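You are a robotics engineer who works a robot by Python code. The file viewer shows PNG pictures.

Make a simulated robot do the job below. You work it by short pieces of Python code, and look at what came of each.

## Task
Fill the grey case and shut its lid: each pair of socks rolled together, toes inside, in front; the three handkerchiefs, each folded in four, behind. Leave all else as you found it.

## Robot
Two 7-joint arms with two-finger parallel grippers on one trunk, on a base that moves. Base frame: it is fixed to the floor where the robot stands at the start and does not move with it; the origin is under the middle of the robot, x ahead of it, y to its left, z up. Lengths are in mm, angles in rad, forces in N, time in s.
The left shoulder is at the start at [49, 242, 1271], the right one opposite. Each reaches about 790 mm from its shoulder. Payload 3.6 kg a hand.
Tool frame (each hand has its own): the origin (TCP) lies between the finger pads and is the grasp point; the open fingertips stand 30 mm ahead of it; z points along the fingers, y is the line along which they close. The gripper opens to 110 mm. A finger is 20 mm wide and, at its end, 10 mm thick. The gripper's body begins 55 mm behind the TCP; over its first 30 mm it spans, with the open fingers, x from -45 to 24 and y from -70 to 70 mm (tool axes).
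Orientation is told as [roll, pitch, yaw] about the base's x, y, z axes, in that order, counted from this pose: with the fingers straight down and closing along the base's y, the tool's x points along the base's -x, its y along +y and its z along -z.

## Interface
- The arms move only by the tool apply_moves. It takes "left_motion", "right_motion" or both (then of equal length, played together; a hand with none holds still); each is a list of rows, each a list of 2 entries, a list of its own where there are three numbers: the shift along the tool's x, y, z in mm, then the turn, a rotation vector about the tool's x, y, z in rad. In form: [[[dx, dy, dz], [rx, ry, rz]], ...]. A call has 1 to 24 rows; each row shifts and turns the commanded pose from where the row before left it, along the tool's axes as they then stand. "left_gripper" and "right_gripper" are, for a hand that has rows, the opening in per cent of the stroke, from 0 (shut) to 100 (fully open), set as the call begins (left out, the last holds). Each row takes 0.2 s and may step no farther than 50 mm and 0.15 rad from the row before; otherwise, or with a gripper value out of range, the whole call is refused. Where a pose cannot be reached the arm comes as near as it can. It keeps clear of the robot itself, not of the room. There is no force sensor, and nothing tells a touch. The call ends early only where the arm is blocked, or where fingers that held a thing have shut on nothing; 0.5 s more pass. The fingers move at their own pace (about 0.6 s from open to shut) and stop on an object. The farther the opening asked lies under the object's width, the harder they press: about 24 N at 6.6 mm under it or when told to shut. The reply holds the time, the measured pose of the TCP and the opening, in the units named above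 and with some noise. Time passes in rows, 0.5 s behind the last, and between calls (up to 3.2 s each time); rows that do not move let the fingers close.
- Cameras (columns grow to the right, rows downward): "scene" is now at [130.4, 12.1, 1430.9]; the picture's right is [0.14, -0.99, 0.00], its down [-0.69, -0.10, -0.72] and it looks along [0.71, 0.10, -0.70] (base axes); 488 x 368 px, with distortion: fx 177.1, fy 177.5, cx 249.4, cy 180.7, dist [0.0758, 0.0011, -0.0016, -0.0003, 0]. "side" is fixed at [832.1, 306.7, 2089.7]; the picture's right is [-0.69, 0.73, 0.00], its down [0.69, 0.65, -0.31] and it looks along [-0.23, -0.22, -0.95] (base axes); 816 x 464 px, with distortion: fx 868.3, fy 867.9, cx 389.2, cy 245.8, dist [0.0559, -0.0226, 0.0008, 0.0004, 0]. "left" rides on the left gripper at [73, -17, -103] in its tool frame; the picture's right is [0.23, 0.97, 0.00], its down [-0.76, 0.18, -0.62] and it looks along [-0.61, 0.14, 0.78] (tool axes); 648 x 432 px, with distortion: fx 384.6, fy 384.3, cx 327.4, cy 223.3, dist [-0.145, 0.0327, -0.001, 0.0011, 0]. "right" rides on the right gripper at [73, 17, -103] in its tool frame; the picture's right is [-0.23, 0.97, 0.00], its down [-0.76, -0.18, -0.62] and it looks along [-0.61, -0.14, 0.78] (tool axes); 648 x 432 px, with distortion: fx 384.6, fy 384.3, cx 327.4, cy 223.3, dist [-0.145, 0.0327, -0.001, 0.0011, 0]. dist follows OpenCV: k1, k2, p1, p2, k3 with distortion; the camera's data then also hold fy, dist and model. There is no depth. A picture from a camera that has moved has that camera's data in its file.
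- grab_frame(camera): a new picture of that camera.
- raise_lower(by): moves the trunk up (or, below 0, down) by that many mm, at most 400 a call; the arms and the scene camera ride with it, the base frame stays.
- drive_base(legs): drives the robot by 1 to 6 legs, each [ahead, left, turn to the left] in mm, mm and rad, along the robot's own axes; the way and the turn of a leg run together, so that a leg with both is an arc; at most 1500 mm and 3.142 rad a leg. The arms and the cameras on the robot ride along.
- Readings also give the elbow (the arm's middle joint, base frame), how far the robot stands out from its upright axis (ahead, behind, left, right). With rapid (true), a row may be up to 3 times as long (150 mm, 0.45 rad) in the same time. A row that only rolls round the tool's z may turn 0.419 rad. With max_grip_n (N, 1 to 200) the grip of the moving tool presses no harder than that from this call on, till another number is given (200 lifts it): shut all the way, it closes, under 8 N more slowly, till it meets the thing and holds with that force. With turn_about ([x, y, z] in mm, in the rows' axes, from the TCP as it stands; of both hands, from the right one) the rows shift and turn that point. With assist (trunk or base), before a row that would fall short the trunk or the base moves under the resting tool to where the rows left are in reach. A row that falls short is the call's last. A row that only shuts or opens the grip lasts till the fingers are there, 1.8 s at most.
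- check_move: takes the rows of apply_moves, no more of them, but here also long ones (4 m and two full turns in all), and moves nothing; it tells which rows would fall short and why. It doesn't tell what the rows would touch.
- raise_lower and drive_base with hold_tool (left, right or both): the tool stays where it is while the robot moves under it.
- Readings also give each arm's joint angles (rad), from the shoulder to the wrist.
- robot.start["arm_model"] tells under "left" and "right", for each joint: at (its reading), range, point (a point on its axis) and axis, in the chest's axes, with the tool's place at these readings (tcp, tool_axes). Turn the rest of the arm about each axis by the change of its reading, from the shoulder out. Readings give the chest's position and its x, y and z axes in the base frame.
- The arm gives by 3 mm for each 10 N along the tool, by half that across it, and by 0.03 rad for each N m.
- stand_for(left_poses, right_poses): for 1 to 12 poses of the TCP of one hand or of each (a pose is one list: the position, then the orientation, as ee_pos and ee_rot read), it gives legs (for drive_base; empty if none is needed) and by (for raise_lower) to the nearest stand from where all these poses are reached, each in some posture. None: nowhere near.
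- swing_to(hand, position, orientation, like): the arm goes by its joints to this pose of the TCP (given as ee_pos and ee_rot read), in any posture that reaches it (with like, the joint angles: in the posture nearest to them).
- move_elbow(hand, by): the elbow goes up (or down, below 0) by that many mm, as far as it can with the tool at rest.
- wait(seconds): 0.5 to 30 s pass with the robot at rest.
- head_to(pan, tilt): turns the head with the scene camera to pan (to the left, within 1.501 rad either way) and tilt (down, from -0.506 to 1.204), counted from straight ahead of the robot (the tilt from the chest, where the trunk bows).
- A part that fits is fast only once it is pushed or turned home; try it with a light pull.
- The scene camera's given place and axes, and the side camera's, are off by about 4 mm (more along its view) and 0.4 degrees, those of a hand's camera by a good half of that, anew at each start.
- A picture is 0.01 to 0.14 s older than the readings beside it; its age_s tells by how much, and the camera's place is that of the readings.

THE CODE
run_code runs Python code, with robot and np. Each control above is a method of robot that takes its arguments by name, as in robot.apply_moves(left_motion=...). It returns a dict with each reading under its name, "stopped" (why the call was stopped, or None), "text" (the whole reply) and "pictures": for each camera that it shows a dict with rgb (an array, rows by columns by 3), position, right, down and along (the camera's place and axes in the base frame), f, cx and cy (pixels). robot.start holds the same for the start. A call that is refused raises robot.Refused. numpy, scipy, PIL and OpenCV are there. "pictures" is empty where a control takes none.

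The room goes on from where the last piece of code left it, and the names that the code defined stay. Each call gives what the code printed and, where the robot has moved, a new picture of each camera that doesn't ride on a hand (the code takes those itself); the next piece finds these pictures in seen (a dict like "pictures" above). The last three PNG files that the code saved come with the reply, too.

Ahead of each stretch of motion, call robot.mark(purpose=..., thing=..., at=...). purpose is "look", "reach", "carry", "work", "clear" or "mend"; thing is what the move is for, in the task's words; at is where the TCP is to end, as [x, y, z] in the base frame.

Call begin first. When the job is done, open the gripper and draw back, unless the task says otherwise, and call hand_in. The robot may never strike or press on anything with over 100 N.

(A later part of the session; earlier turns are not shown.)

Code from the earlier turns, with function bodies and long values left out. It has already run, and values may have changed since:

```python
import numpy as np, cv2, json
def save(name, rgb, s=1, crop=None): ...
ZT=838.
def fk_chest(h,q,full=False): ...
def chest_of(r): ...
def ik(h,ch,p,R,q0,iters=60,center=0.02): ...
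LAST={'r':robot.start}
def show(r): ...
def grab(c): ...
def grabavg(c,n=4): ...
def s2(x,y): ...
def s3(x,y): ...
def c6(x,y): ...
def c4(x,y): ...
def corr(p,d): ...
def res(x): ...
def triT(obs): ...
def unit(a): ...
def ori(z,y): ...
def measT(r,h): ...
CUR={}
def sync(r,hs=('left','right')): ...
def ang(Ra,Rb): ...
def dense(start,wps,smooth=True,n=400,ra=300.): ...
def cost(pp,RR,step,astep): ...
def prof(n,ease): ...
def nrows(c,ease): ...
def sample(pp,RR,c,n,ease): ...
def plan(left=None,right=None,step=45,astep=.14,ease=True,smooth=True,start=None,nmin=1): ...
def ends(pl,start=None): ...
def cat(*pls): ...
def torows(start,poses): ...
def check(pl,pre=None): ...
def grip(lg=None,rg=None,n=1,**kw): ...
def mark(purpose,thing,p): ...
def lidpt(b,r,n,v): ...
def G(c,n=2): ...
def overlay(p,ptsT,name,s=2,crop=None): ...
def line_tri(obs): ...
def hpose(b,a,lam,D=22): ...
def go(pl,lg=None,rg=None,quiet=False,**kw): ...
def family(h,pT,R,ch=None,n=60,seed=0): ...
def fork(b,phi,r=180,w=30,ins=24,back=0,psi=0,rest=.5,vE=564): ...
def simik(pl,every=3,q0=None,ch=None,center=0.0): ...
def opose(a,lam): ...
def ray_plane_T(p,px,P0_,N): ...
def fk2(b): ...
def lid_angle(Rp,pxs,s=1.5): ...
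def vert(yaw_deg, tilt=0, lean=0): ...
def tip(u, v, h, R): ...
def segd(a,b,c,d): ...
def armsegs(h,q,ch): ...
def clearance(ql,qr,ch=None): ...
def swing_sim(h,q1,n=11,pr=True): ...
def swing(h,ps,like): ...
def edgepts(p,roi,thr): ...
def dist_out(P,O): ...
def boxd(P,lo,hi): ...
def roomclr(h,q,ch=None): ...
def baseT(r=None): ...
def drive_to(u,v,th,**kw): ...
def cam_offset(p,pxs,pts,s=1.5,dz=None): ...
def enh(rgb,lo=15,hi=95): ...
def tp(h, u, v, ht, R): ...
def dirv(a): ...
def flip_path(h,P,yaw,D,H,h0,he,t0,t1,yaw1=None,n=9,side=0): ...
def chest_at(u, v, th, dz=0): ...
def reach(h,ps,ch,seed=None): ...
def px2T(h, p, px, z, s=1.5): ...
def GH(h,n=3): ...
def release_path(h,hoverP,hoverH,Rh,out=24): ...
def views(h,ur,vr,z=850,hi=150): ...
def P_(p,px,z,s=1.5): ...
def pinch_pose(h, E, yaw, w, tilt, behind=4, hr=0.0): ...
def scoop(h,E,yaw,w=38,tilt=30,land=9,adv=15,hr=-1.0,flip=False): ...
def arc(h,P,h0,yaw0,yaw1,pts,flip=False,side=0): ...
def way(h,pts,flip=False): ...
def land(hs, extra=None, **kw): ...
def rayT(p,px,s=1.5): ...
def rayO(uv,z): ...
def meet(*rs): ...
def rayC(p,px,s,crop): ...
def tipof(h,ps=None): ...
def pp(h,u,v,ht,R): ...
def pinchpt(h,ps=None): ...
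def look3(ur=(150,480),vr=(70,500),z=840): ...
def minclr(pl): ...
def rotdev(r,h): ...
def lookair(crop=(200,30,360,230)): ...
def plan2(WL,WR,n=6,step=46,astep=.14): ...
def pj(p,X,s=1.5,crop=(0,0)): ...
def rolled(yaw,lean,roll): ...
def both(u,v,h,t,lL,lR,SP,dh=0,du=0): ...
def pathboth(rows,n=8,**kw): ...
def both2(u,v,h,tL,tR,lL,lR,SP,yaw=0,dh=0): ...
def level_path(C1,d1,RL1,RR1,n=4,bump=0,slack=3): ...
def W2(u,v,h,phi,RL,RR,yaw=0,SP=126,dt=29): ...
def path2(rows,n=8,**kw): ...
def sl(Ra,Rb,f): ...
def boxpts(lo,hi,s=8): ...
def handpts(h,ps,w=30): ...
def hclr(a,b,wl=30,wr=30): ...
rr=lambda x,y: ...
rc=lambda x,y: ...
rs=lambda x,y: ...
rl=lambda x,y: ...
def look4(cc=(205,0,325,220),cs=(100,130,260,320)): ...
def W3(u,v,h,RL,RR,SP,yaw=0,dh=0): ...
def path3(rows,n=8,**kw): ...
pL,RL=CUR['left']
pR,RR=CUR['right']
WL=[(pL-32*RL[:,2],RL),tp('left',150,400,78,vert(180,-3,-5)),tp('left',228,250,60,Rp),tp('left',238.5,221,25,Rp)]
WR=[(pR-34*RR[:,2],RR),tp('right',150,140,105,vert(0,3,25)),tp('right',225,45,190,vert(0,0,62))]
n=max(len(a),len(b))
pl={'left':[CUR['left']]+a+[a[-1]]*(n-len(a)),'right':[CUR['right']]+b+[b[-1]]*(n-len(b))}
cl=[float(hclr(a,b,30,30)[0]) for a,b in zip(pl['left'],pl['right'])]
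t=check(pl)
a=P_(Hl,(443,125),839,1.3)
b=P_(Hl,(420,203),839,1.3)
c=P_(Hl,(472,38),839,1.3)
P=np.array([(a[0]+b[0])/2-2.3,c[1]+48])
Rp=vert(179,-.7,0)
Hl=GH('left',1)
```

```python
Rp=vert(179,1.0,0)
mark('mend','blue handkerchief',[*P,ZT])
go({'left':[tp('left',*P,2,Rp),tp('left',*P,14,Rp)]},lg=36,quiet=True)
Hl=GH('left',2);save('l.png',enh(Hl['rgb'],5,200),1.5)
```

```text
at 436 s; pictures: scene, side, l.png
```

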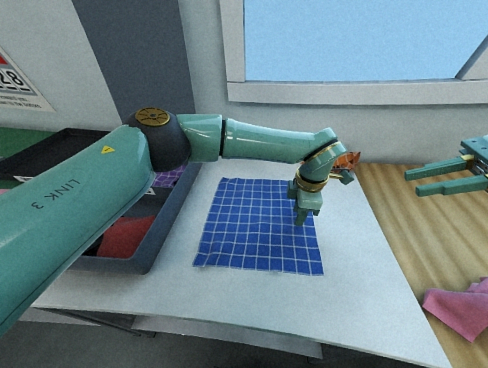

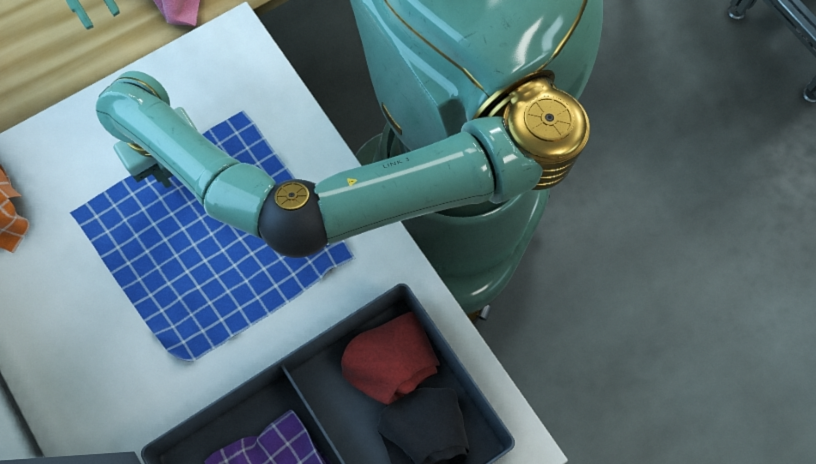

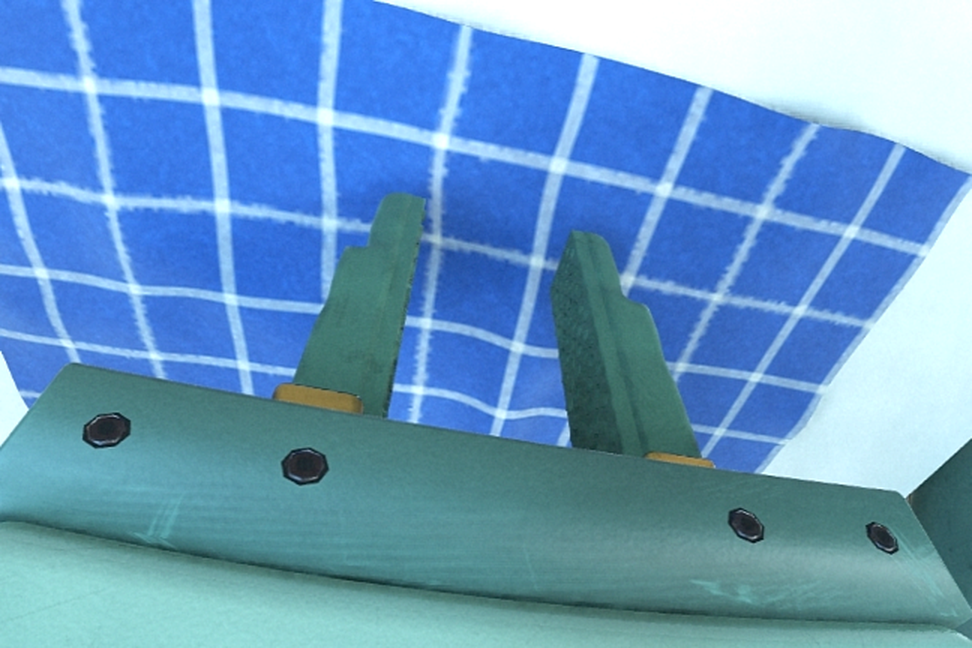

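```python
a=P_(Hl,(443,142),839);b=P_(Hl,(433,240),839);c=P_(Hl,(464,25),839);print(a,b,c)
yw=np.degrees(np.arctan2(b[1]-c[1],b[0]-c[0]))+90;print(yw)
P=np.array([(a[0]+b[0])/2-2.3,c[1]+46]);print(P)
Rp=vert(yw,.4,0)
d=land({'left':(P,Rp,-8.)},lg=54);print(rotdev(LAST['r'],'left'))
Hl0=GH('left',1)
grip(lg=0)
Hl=GH('left',1);save('l.png',np.hstack([enh(Hl0['rgb'],5,200),enh(Hl['rgb'],5,200)]),1.3)
```

```text
[255.0943471 200.1127534 839.       ] [253.20854199 229.09697936 839.        ] [255.08677068 171.13094261 839.        ]
181.8558615491554
[251.85144454 217.13094261]
  dev left [ 1.1 -0.1  6.6] 0.019
press {'left': 6.6}
[ 1.03  0.17 -0.22]
t=441.8 stopped=None
l: T[254.7 203.7 878.1] z[ 0. -0. -1.] y[-1.   -0.04 -0.  ] open 6.7 q[ 1.84 -0.15 -1.83  1.16 -1.89  1.6  -0.7 ] elb[ 155.1  469.2 1127.9]
r: T[ 219.2   22.  1043.4] z[ 0.    0.88 -0.47] y[ 1. -0.  0.] open 29.8 q[ 2.17  1.3  -1.99  1.73 -0.81  1.42 -1.84] elb[ -57.8 -227.9 1148. ]
  dev left [ 1.7 -0.4  6.6] 0.012
at 442 s; pictures: scene, side, l.png
```

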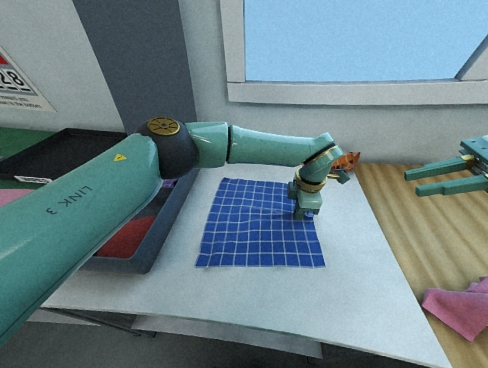

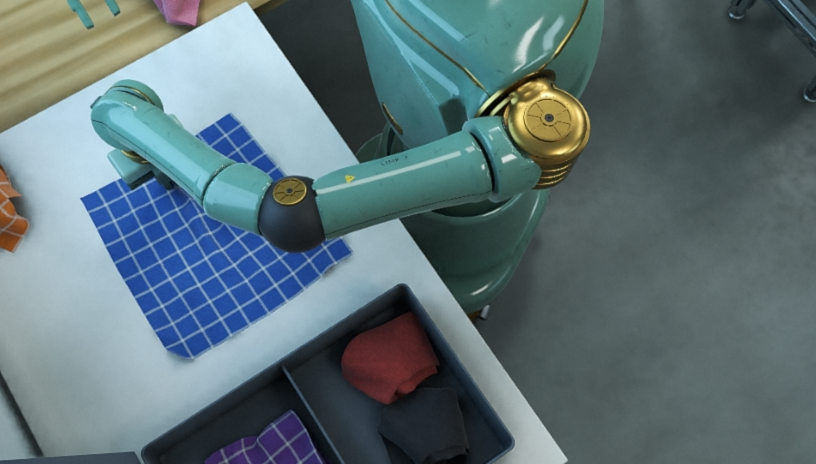

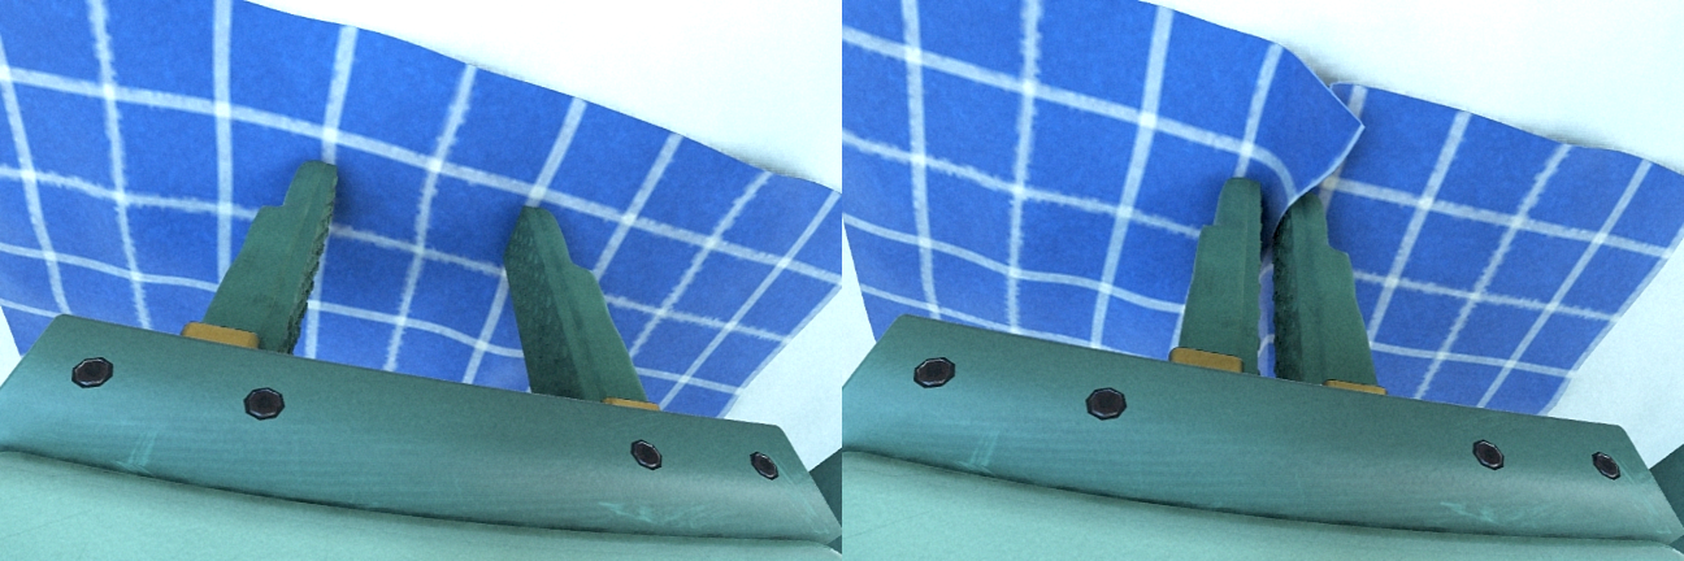

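```python
a=plan(left=[tp('left',252,222,30,vert(182,0,2)),tp('left',252,255,115,vert(185,0,14)),tp('left',251,325,240,vert(192,0,32)),tp('left',250,395,345,vert(200,0,45))],step=40,astep=.11)['left']
b=plan(right=[tp('right',250,175,238,vert(-8,0,80))],step=35)['right']
b=[CUR['right']]*(len(a)-len(b))+b;pl={'left':a,'right':b}
t=check(pl);minclr(pl)
if 'every row' in t:
    mark('work','blue handkerchief',[250,395,ZT+345]);go(pl,rg=60)
    look4((195,40,315,230))
```

```text
check: every row is in reach
clearance [121, 139, 159, 180, 205, 234, 248, 250, 254, 260, 263] q [ 2.1   0.79 -1.2   1.81 -1.6   1.53 -0.48] [ 2.    1.15 -1.85  1.93 -0.3   0.79 -1.73]
t=444.6 stopped=None
l: T[ 244.1  402.  1215.8] z[ 0.24 -0.66 -0.71] y[-0.94 -0.35  0.  ] open 1.9 q[ 2.1   0.79 -1.21  1.81 -1.59  1.52 -0.47] elb[  79.7  749.5 1203. ]
r: T[ 240.9  149.2 1082. ] z[ 0.14  0.98 -0.17] y[ 0.99 -0.14 -0.  ] open 59.8 q[ 2.01  1.16 -1.86  1.95 -0.3   0.79 -1.72] elb[ -15.  -210.1 1144. ]
at 450 s; pictures: scene, side, r.png, c.png, l.png
```

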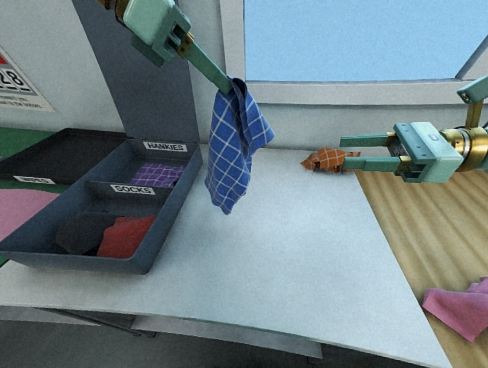

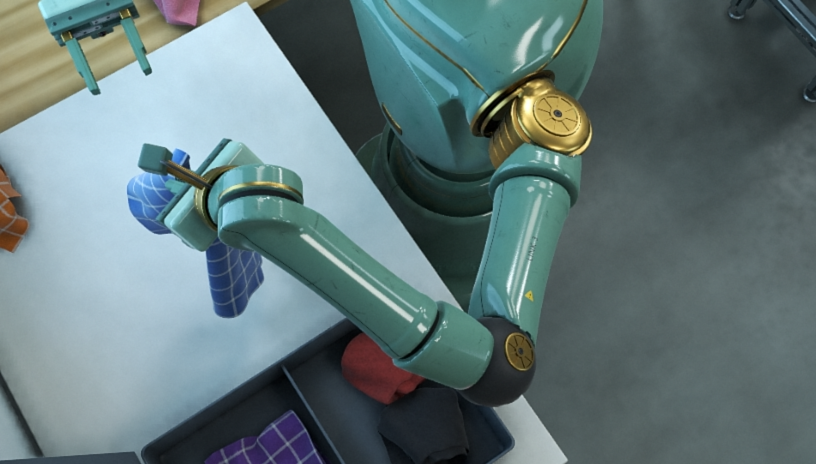

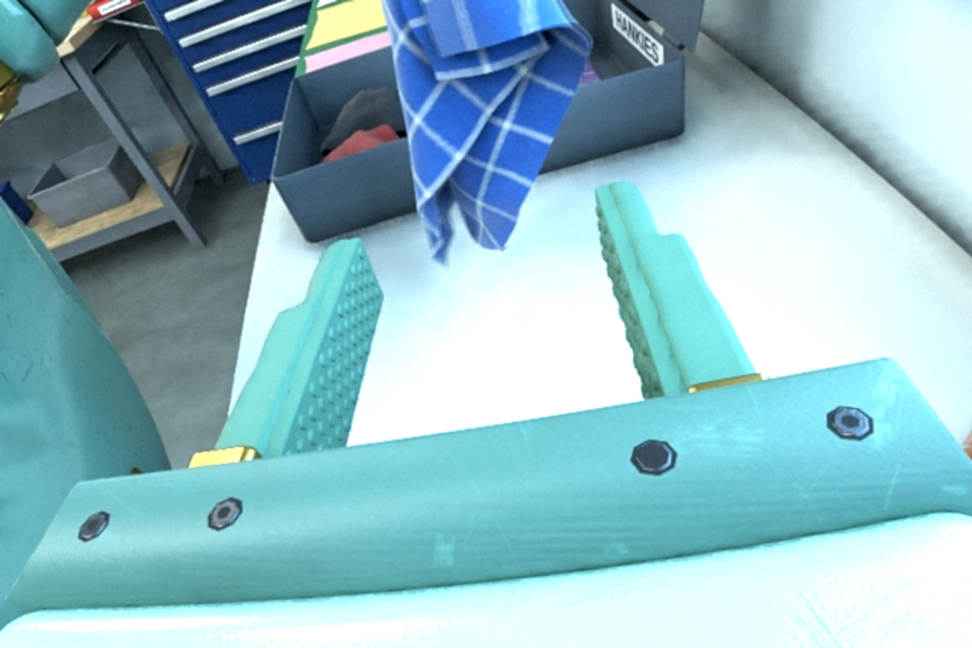

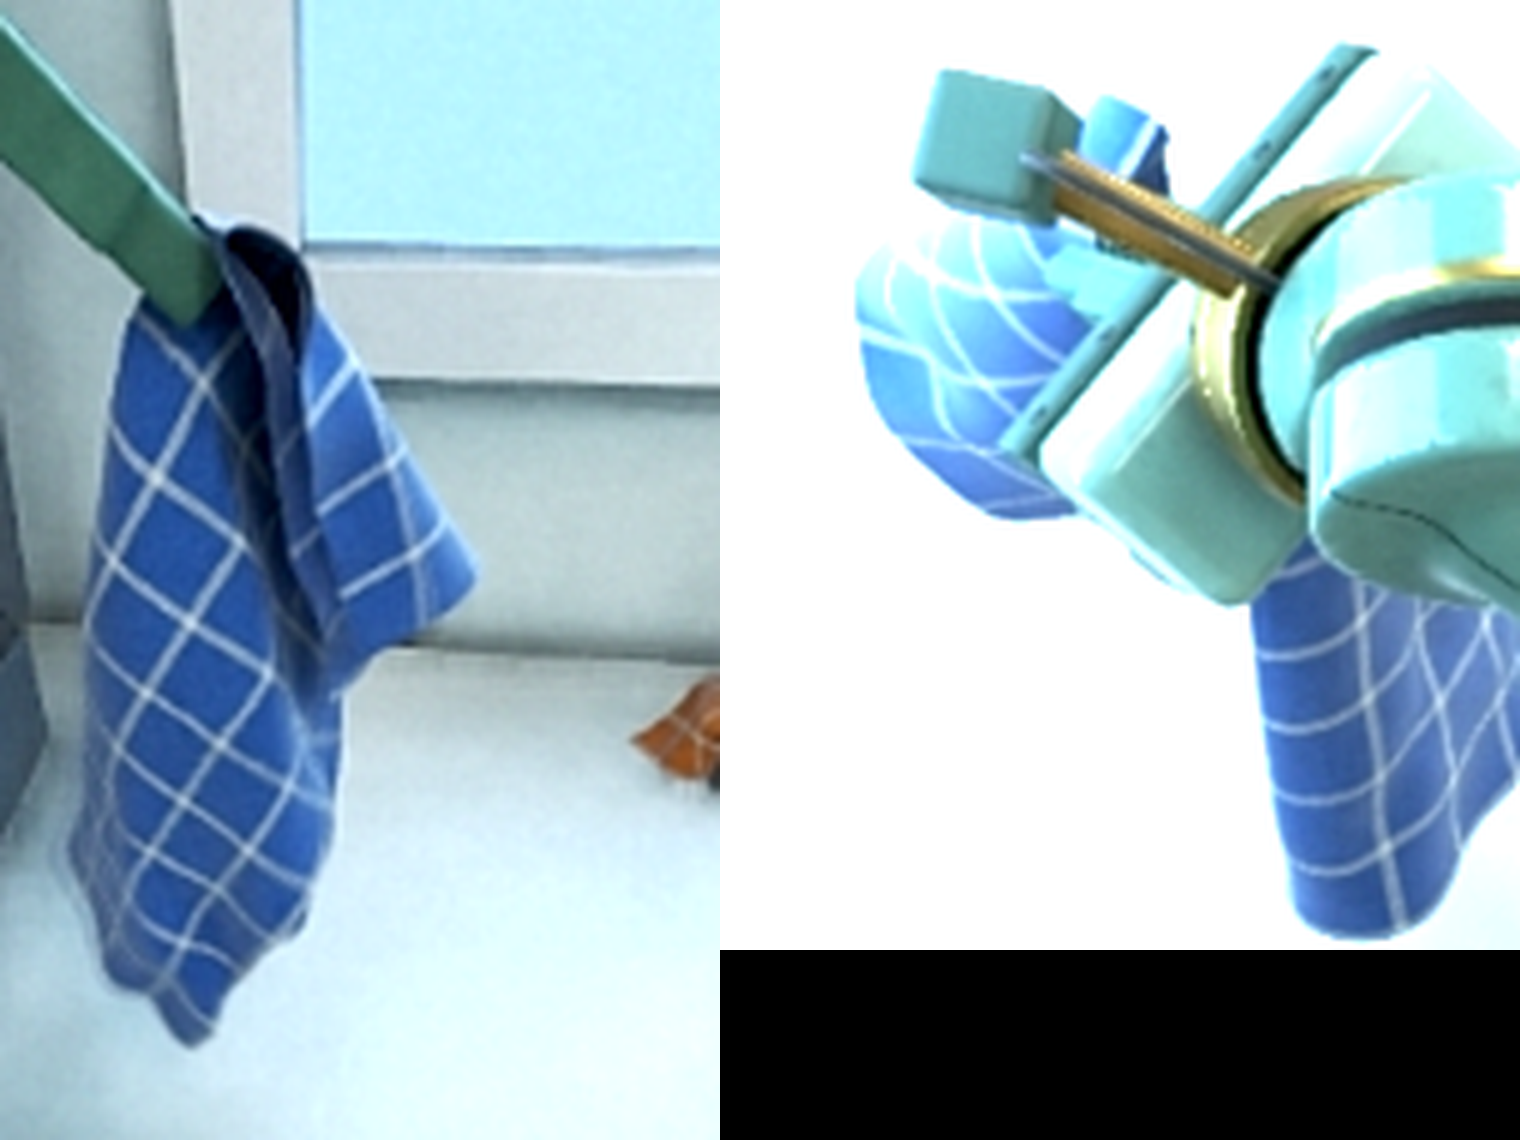

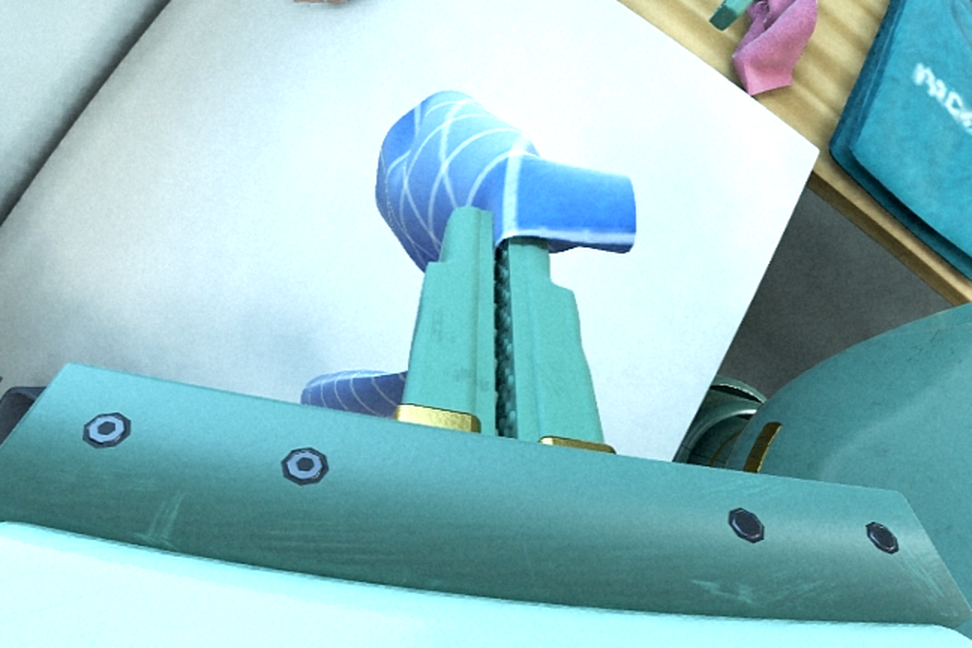

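```python
Hr=GH('right',3);cr=(250,0,420,190);save('r.png',enh(Hr['rgb'],10,220),6,cr)
Sc=G('scene',6);cc=(215,70,290,175);save('c.png',enh(Sc['rgb'],10,200),11,cc)
```

```text
at 450 s; pictures: r.png, c.png
```

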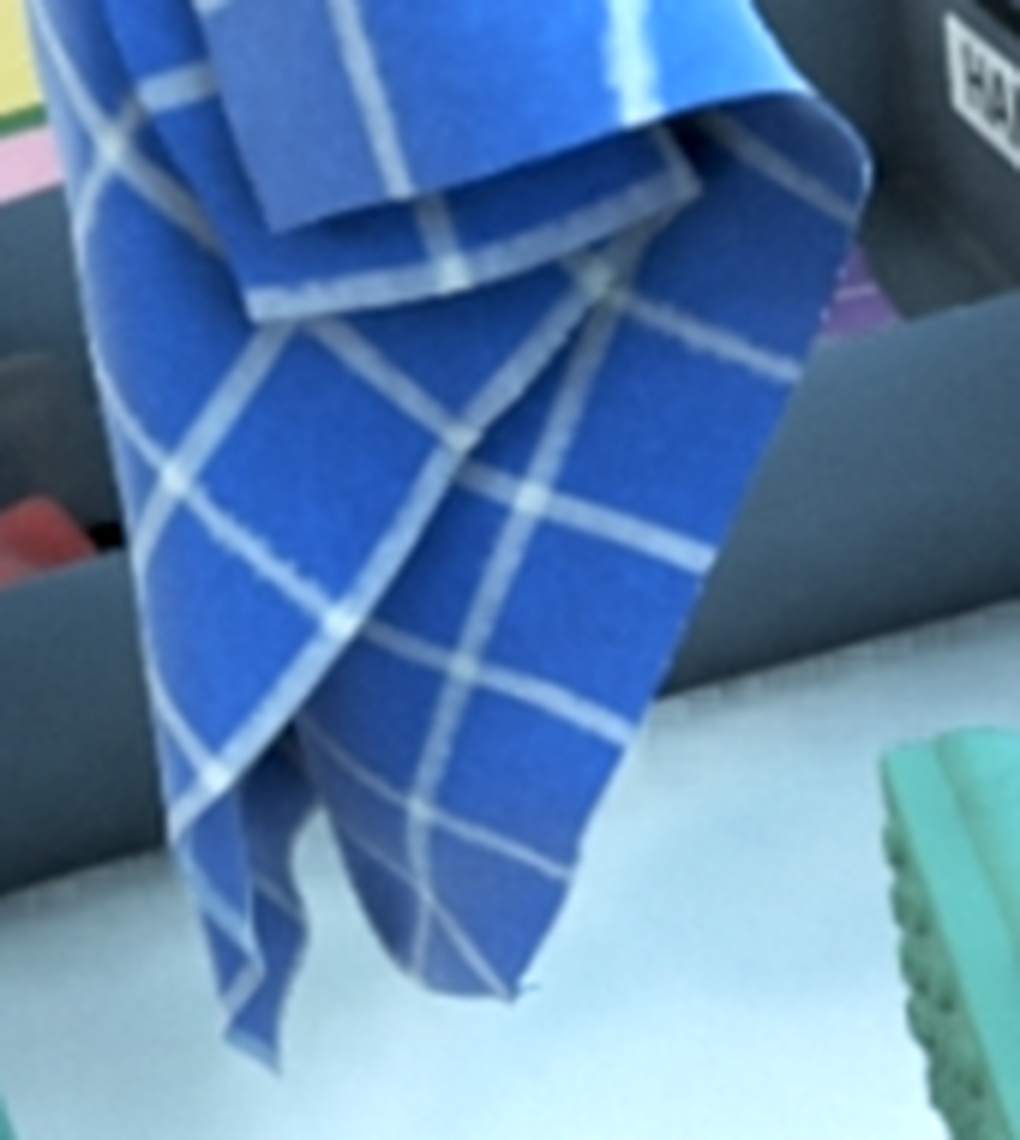

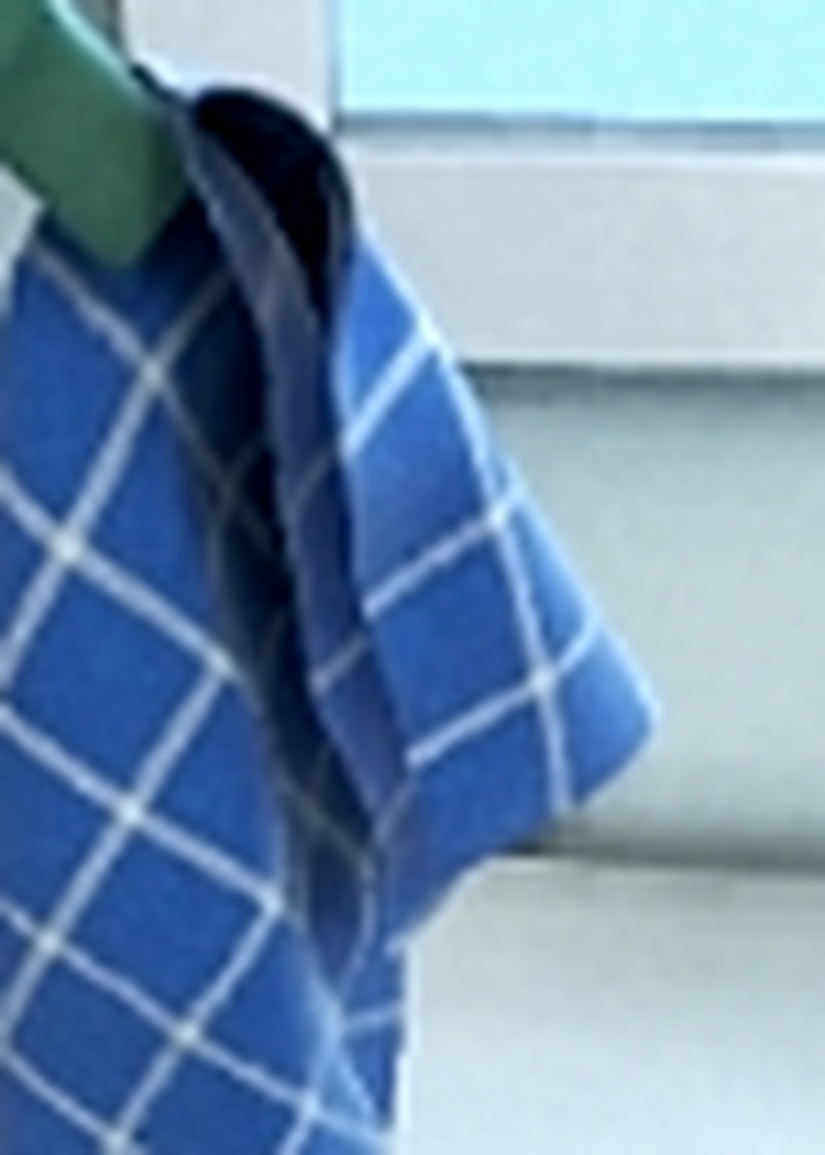

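```python
rr=lambda x,y:rayC(Hr,(x,y),6,cr);rc=lambda x,y:rayC(Sc,(x,y),11,cc)
print('outer c',meet(rr(272,233),rc(390,950)),'e1',meet(rr(200,5),rc(412,762)),'h1',meet(rr(405,197),rc(565,812)),'h2',meet(rr(645,122),rc(660,725)))
print('inner c',meet(rr(253,320),rc(330,1000)),meet(rr(253,320),rc(385,960)),'e1',meet(rr(140,100),rc(375,845)),meet(rr(140,100),rc(318,690)),'h1',meet(rr(455,290),rc(465,880)))
```

```text
outer c (array([248.9, 355.7, 218.5]), [3.5, 3.5]) e1 (array([250.9, 350.8, 253.7]), [1.2, 1.2]) h1 (array([266.9, 322.4, 234.8]), [1.4, 1.4]) h2 (array([292.1, 305.4, 240.9]), [0.5, 0.5])
inner c (array([244.5, 366.7, 205.7]), [1.1, 1.1]) (array([245.9, 355.2, 212.6]), [1.2, 1.2]) e1 (array([240.3, 356.5, 243.1]), [0.8, 0.8]) (array([246.5, 364.2, 254.2]), [15.1, 15.1]) h1 (array([271.5, 341.7, 214.4]), [1.5, 1.5])
at 450 s; pictures: none, as the robot has not moved
```

```python
pl=plan(left=[tp('left',252,388,348,vert(208,16,24)),tp('left',254,380,350,vert(216,12,6))],astep=.11)
t=check(pl);minclr(pl)
if 'every row' in t:
    mark('work','blue handkerchief',[254,380,ZT+350]);go(pl)
    look4((195,40,315,230))
```

```text
check: every row is in reach
clearance [263, 261, 259, 256, 252, 248, 241, 234, 231] q [ 2.43  0.3  -1.65  1.14 -1.65  2.28 -0.76] [ 2.01  1.16 -1.86  1.95 -0.3   0.79 -1.72]
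t=452.5 stopped=None
l: T[ 258.9  373.5 1228.9] z[-0.1  -0.21 -0.97] y[-0.79 -0.58  0.21] open 1.9 q[ 2.43  0.3  -1.64  1.15 -1.66  2.28 -0.76] elb[ 100.1  612.  1299.8]
r: T[ 241.1  149.4 1081.7] z[ 0.14  0.98 -0.17] y[ 0.99 -0.14 -0.  ] open 59.8 q[ 2.01  1.16 -1.86  1.95 -0.3   0.79 -1.73] elb[ -15.  -210.1 1144. ]
at 454 s; pictures: scene, side, r.png, c.png, l.png
```

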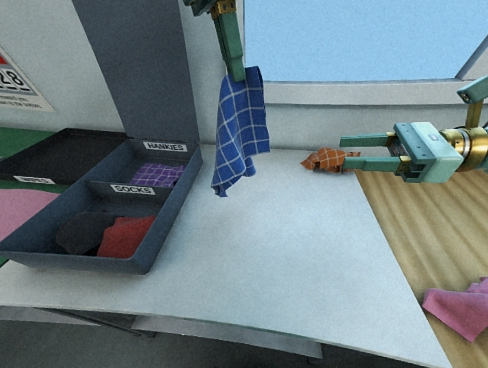

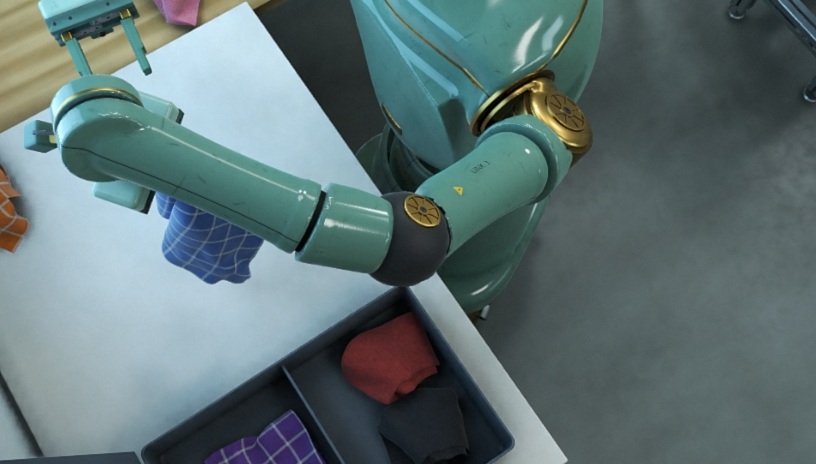

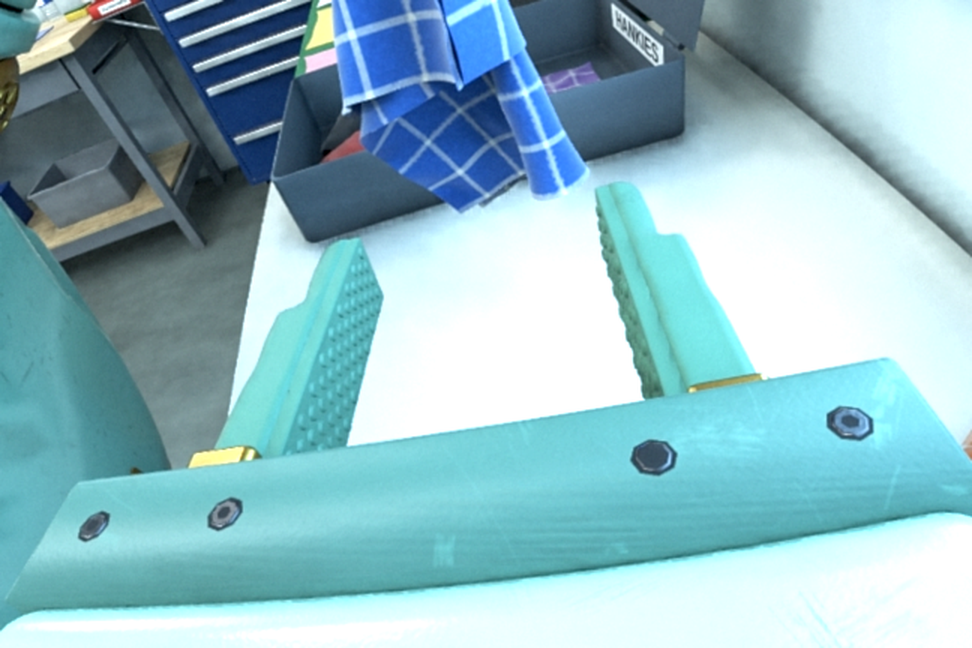

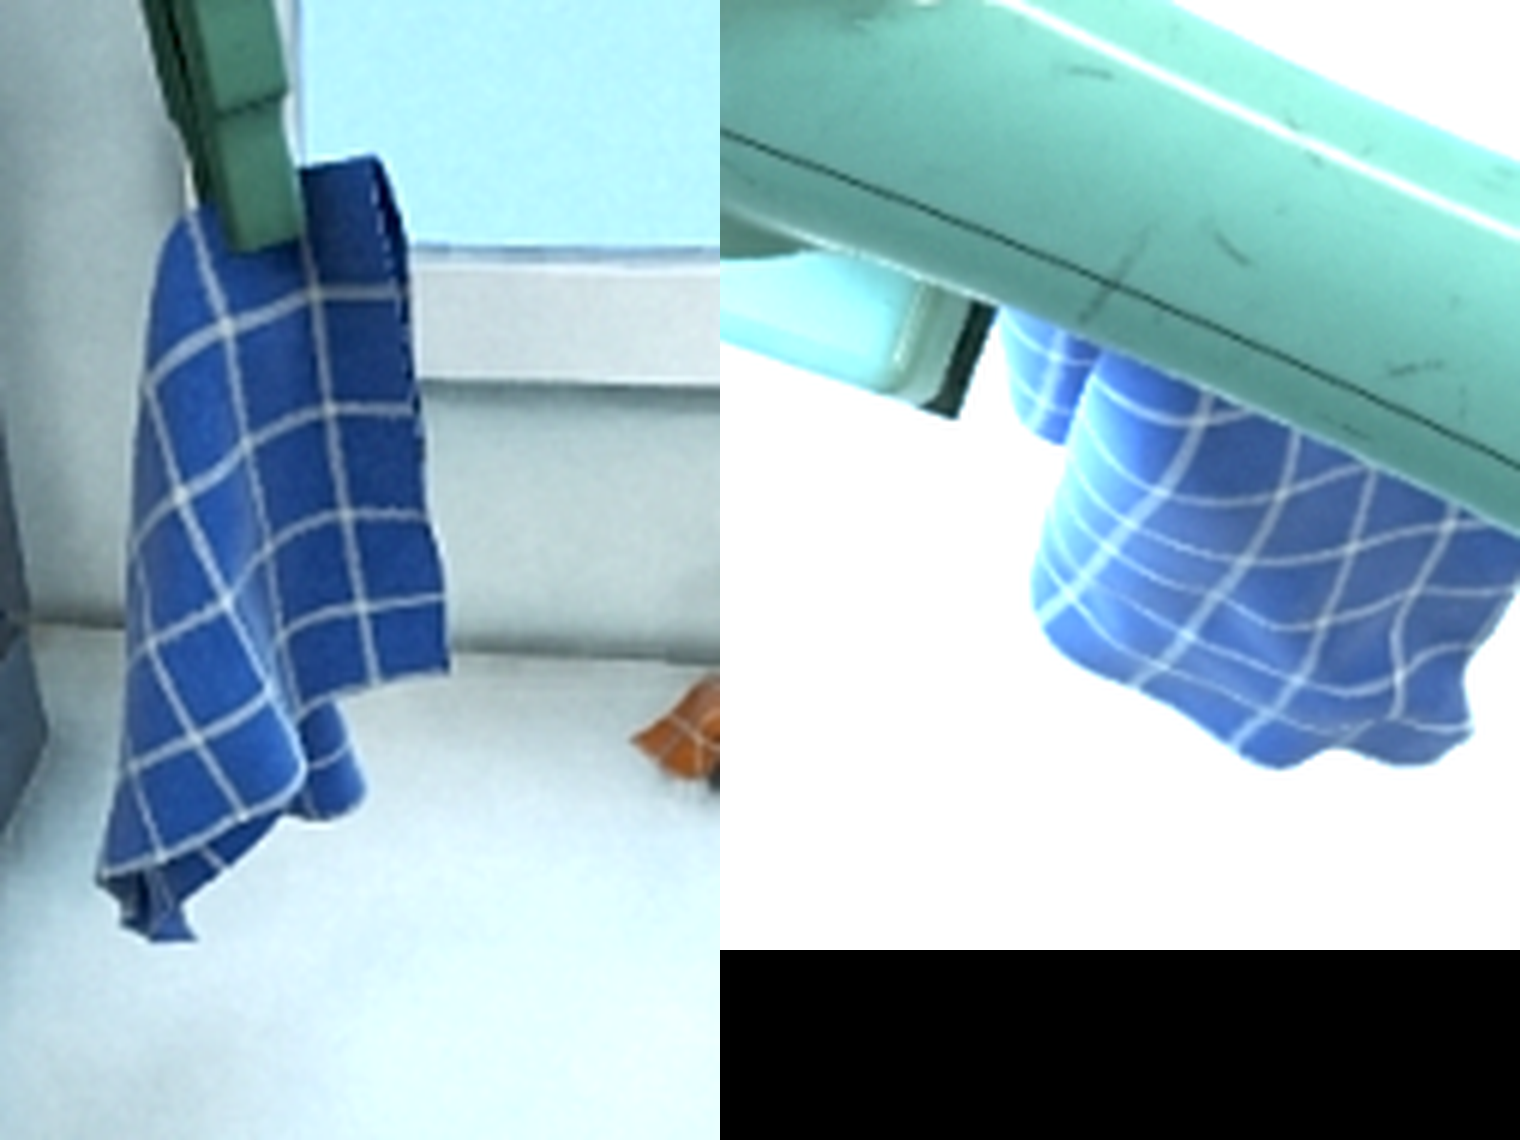

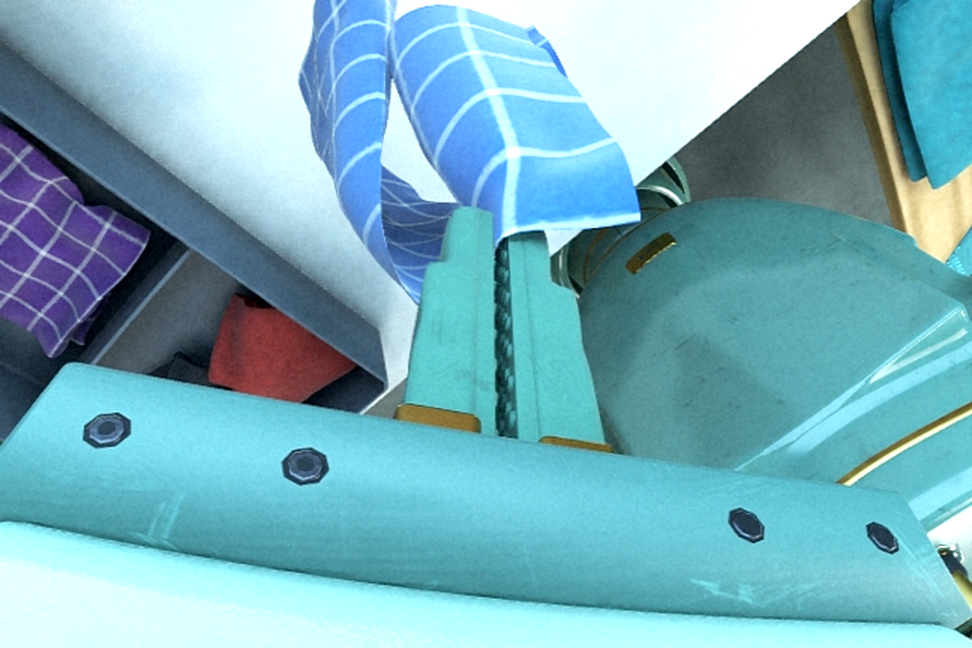

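```python
print('c',meet(rr(460,86),rc(450,672)),meet(rr(462,90),rl(531,28)),'e1',meet(rr(447,20),rc(445,597)),'h1',meet(rr(425,80),rc(376,680)),meet(rr(368,95),rc(300,715)))
print('outer hem',meet(rr(505,62),rl(460,8)),'E1',meet(rc(378,157),rl(640,220)))
Hr=GH('right',3);cr=(210,0,400,150);save('r.png',enh(Hr['rgb'],10,220),6,cr)
```

```text
c (array([254.8, 313.3, 223.6]), [0.9, 0.9]) (array([253.4, 319.2, 218.6]), [1.5, 1.5]) e1 (array([257.2, 317.4, 252.2]), [0.7, 0.7]) h1 (array([241.4, 337.7, 224.2]), [3.9, 3.9]) (array([212.9, 358.6, 222.6]), [9.4, 9.4])
outer hem (array([279.1, 337.3, 217.7]), [0.3, 0.3]) E1 (array([249. , 346.2, 377.1]), [2.9, 2.9])
at 454 s; pictures: r.png
```

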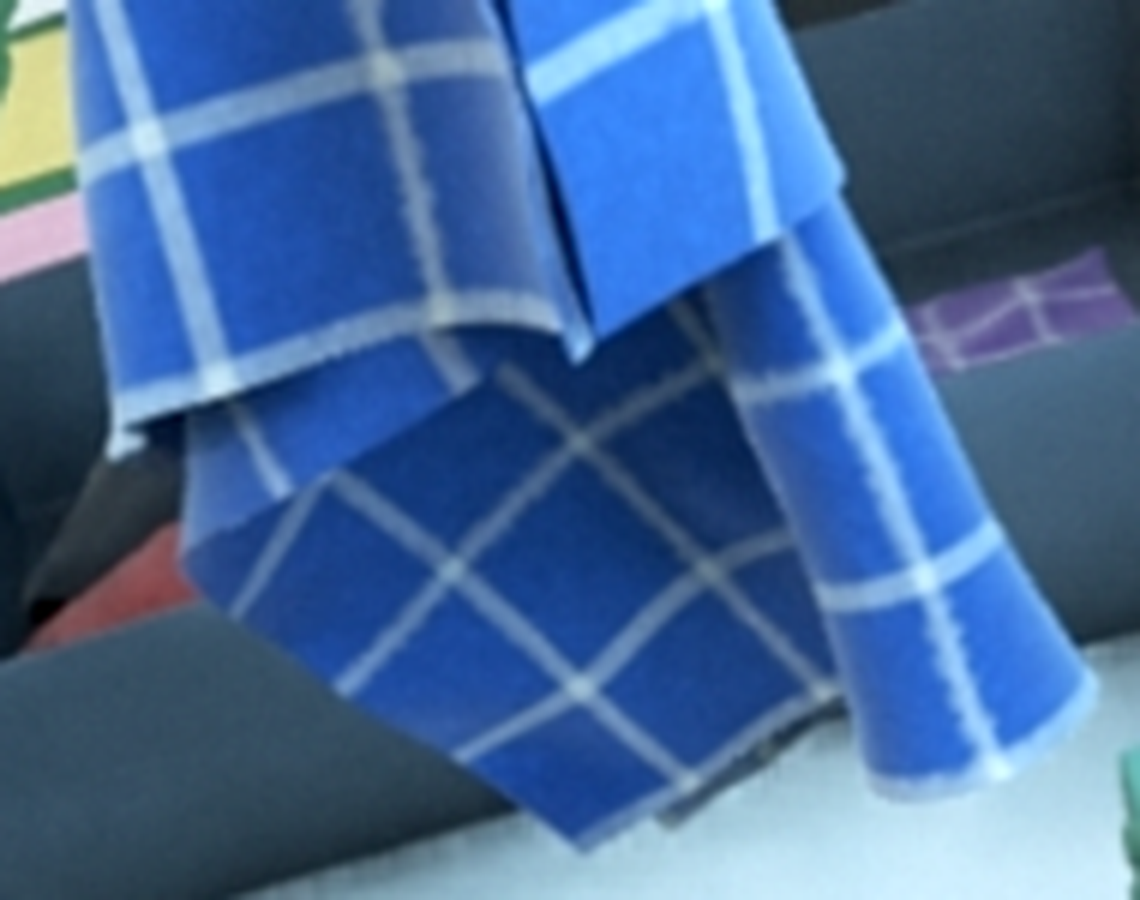

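```python
Rg=vert(-6,0,88);z=Rg[:,2];F=np.array([257.5,340,229.])
pl=plan(right=[tp('right',*(F-55*z),Rg),tp('right',*F,Rg)],step=38)
t=check(pl)
if 'every row' in t:
    mark('reach','blue handkerchief',F+[0,0,ZT]);go(pl,rg=68)
    Hr0=GH('right',1)
    save('r.png',enh(Hr0['rgb'],10,200),1.5)
```

```text
check: every row is in reach
t=455.9 stopped=None
l: T[ 258.5  373.5 1229.1] z[-0.1  -0.21 -0.97] y[-0.79 -0.58  0.21] open 1.9 q[ 2.43  0.3  -1.64  1.15 -1.66  2.28 -0.76] elb[ 100.1  612.  1299.8]
r: T[ 249.6  314.  1069.1] z[ 0.1   0.99 -0.04] y[ 0.99 -0.1   0.  ] open 67.8 q[ 1.74  0.74 -1.65  1.92  0.    0.36 -1.85] elb[  88.3 -126.1 1104.9]
at 456 s; pictures: scene, side, r.png
```

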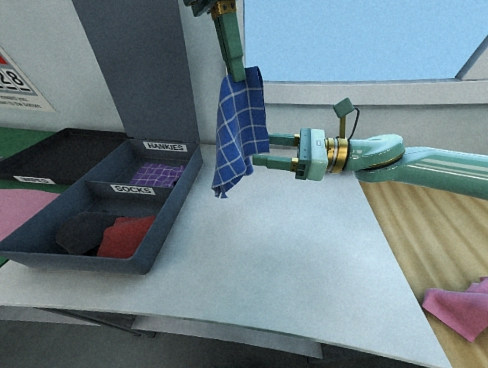

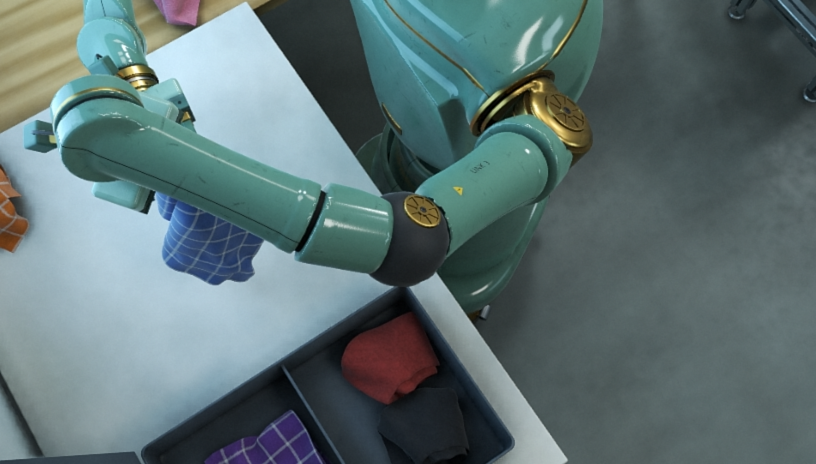

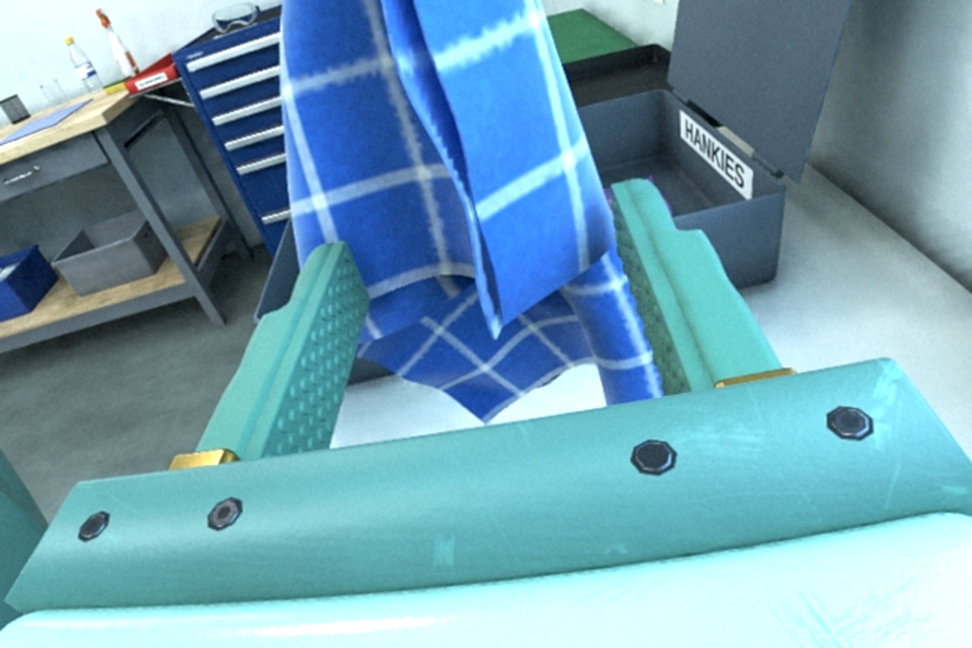

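```python
grip(rg=0)
print(np.linalg.norm(pinchpt('left')-pinchpt('right')))
WL,WR=level_path((352,335,297),np.array([0,124,-20.]),vert(180,0,72),vert(0,4,18),bump=10)
pl=plan2(WL,WR,n=10,astep=.125)
t=check(pl);minclr(pl);simik(pl,4);print(min(hclr(a,b,4,4)[0] for a,b in zip(pl['left'],pl['right'])))
if 'every row' in t:
    mark('work','blue handkerchief',[352,335,ZT+297]);go(pl)
    for i in range(3):Hr=GH('right',1)
    Hl=GH('left',1);Sc=G('scene',3);Ss=G('side',2)
    save('c.png',enh(Sc['rgb'],10,200),5,(170,40,350,240));save('h.png',np.hstack([enh(Hl['rgb'],10,200),enh(Hr['rgb'],10,200)]),1.3)
```

```text
t=456.7 stopped=None
l: T[ 258.7  373.6 1229.1] z[-0.1  -0.21 -0.97] y[-0.79 -0.58  0.21] open 1.9 q[ 2.43  0.3  -1.64  1.15 -1.66  2.28 -0.76] elb[ 100.1  612.  1299.8]
r: T[ 250.1  313.6 1069.1] z[ 0.1   0.99 -0.03] y[ 0.99 -0.1   0.  ] open 2.3 q[ 1.73  0.74 -1.64  1.92  0.    0.36 -1.85] elb[  88.1 -126.1 1102.9]
127.48823475128968
check: every row is in reach
clearance [127, 124, 122, 120, 117, 114, 112, 110, 109, 107, 106, 106, 107] q [ 1.64  0.67 -1.03  1.32 -1.2   1.42 -1.36] [ 2.59 -0.   -2.48  0.92 -0.68  1.63 -1.6 ]
l 0 [ 262.  377. 1228.] [ 2.4   0.34 -1.6   1.17 -1.65  2.23 -0.75] err 0.0 0.0 elb [ 102.  622. 1294.]
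l 4 [ 289.  400. 1218.] [ 2.22  0.55 -1.39  1.33 -1.56  1.91 -0.76] err 0.0 0.0 elb [ 108.  684. 1241.]
l 8 [ 326.  414. 1181.] [ 1.88  0.69 -1.16  1.41 -1.38  1.54 -1.  ] err 0.0 0.0 elb [ 111.  725. 1155.]
l 12 [ 353.  413. 1146.] [ 1.64  0.67 -1.03  1.32 -1.2   1.42 -1.36] err 0.0 0.0 elb [ 116.  719. 1096.]
r 0 [ 255.  309. 1074.] [ 1.84  0.74 -1.72  1.9  -0.02  0.38 -1.79] err 0.0 0.0 elb [  89. -126. 1127.]
r 4 [ 285.  283. 1111.] [ 2.37  0.6  -2.13  1.72 -0.2   0.66 -1.51] err 0.0 0.0 elb [  74.  -93. 1255.]
r 8 [ 322.  267. 1153.] [ 2.61  0.27 -2.36  1.33 -0.46  1.19 -1.45] err 0.0 0.0 elb [  64.    0. 1329.]
r 12 [ 347.  268. 1174.] [ 2.59 -0.   -2.48  0.92 -0.68  1.63 -1.6 ] err 0.0 0.0 elb [  75.   82. 1328.]
109.9
t=460.4 stopped=None
l: T[ 353.8  413.  1145.7] z[ 0.   -0.95 -0.31] y[-1. -0.  0.] open 1.9 q[ 1.65  0.67 -1.03  1.32 -1.2   1.41 -1.36] elb[ 116.   720.1 1096.9]
r: T[ 344.6  267.1 1174.1] z[ 0.07  0.31 -0.95] y[ 1.   -0.    0.07] open 2.3 q[ 2.52  0.08 -2.24  0.94 -0.95  1.67 -1.49] elb[  85.6   60.  1315.1]
at 461 s; pictures: scene, side, c.png, h.png
```

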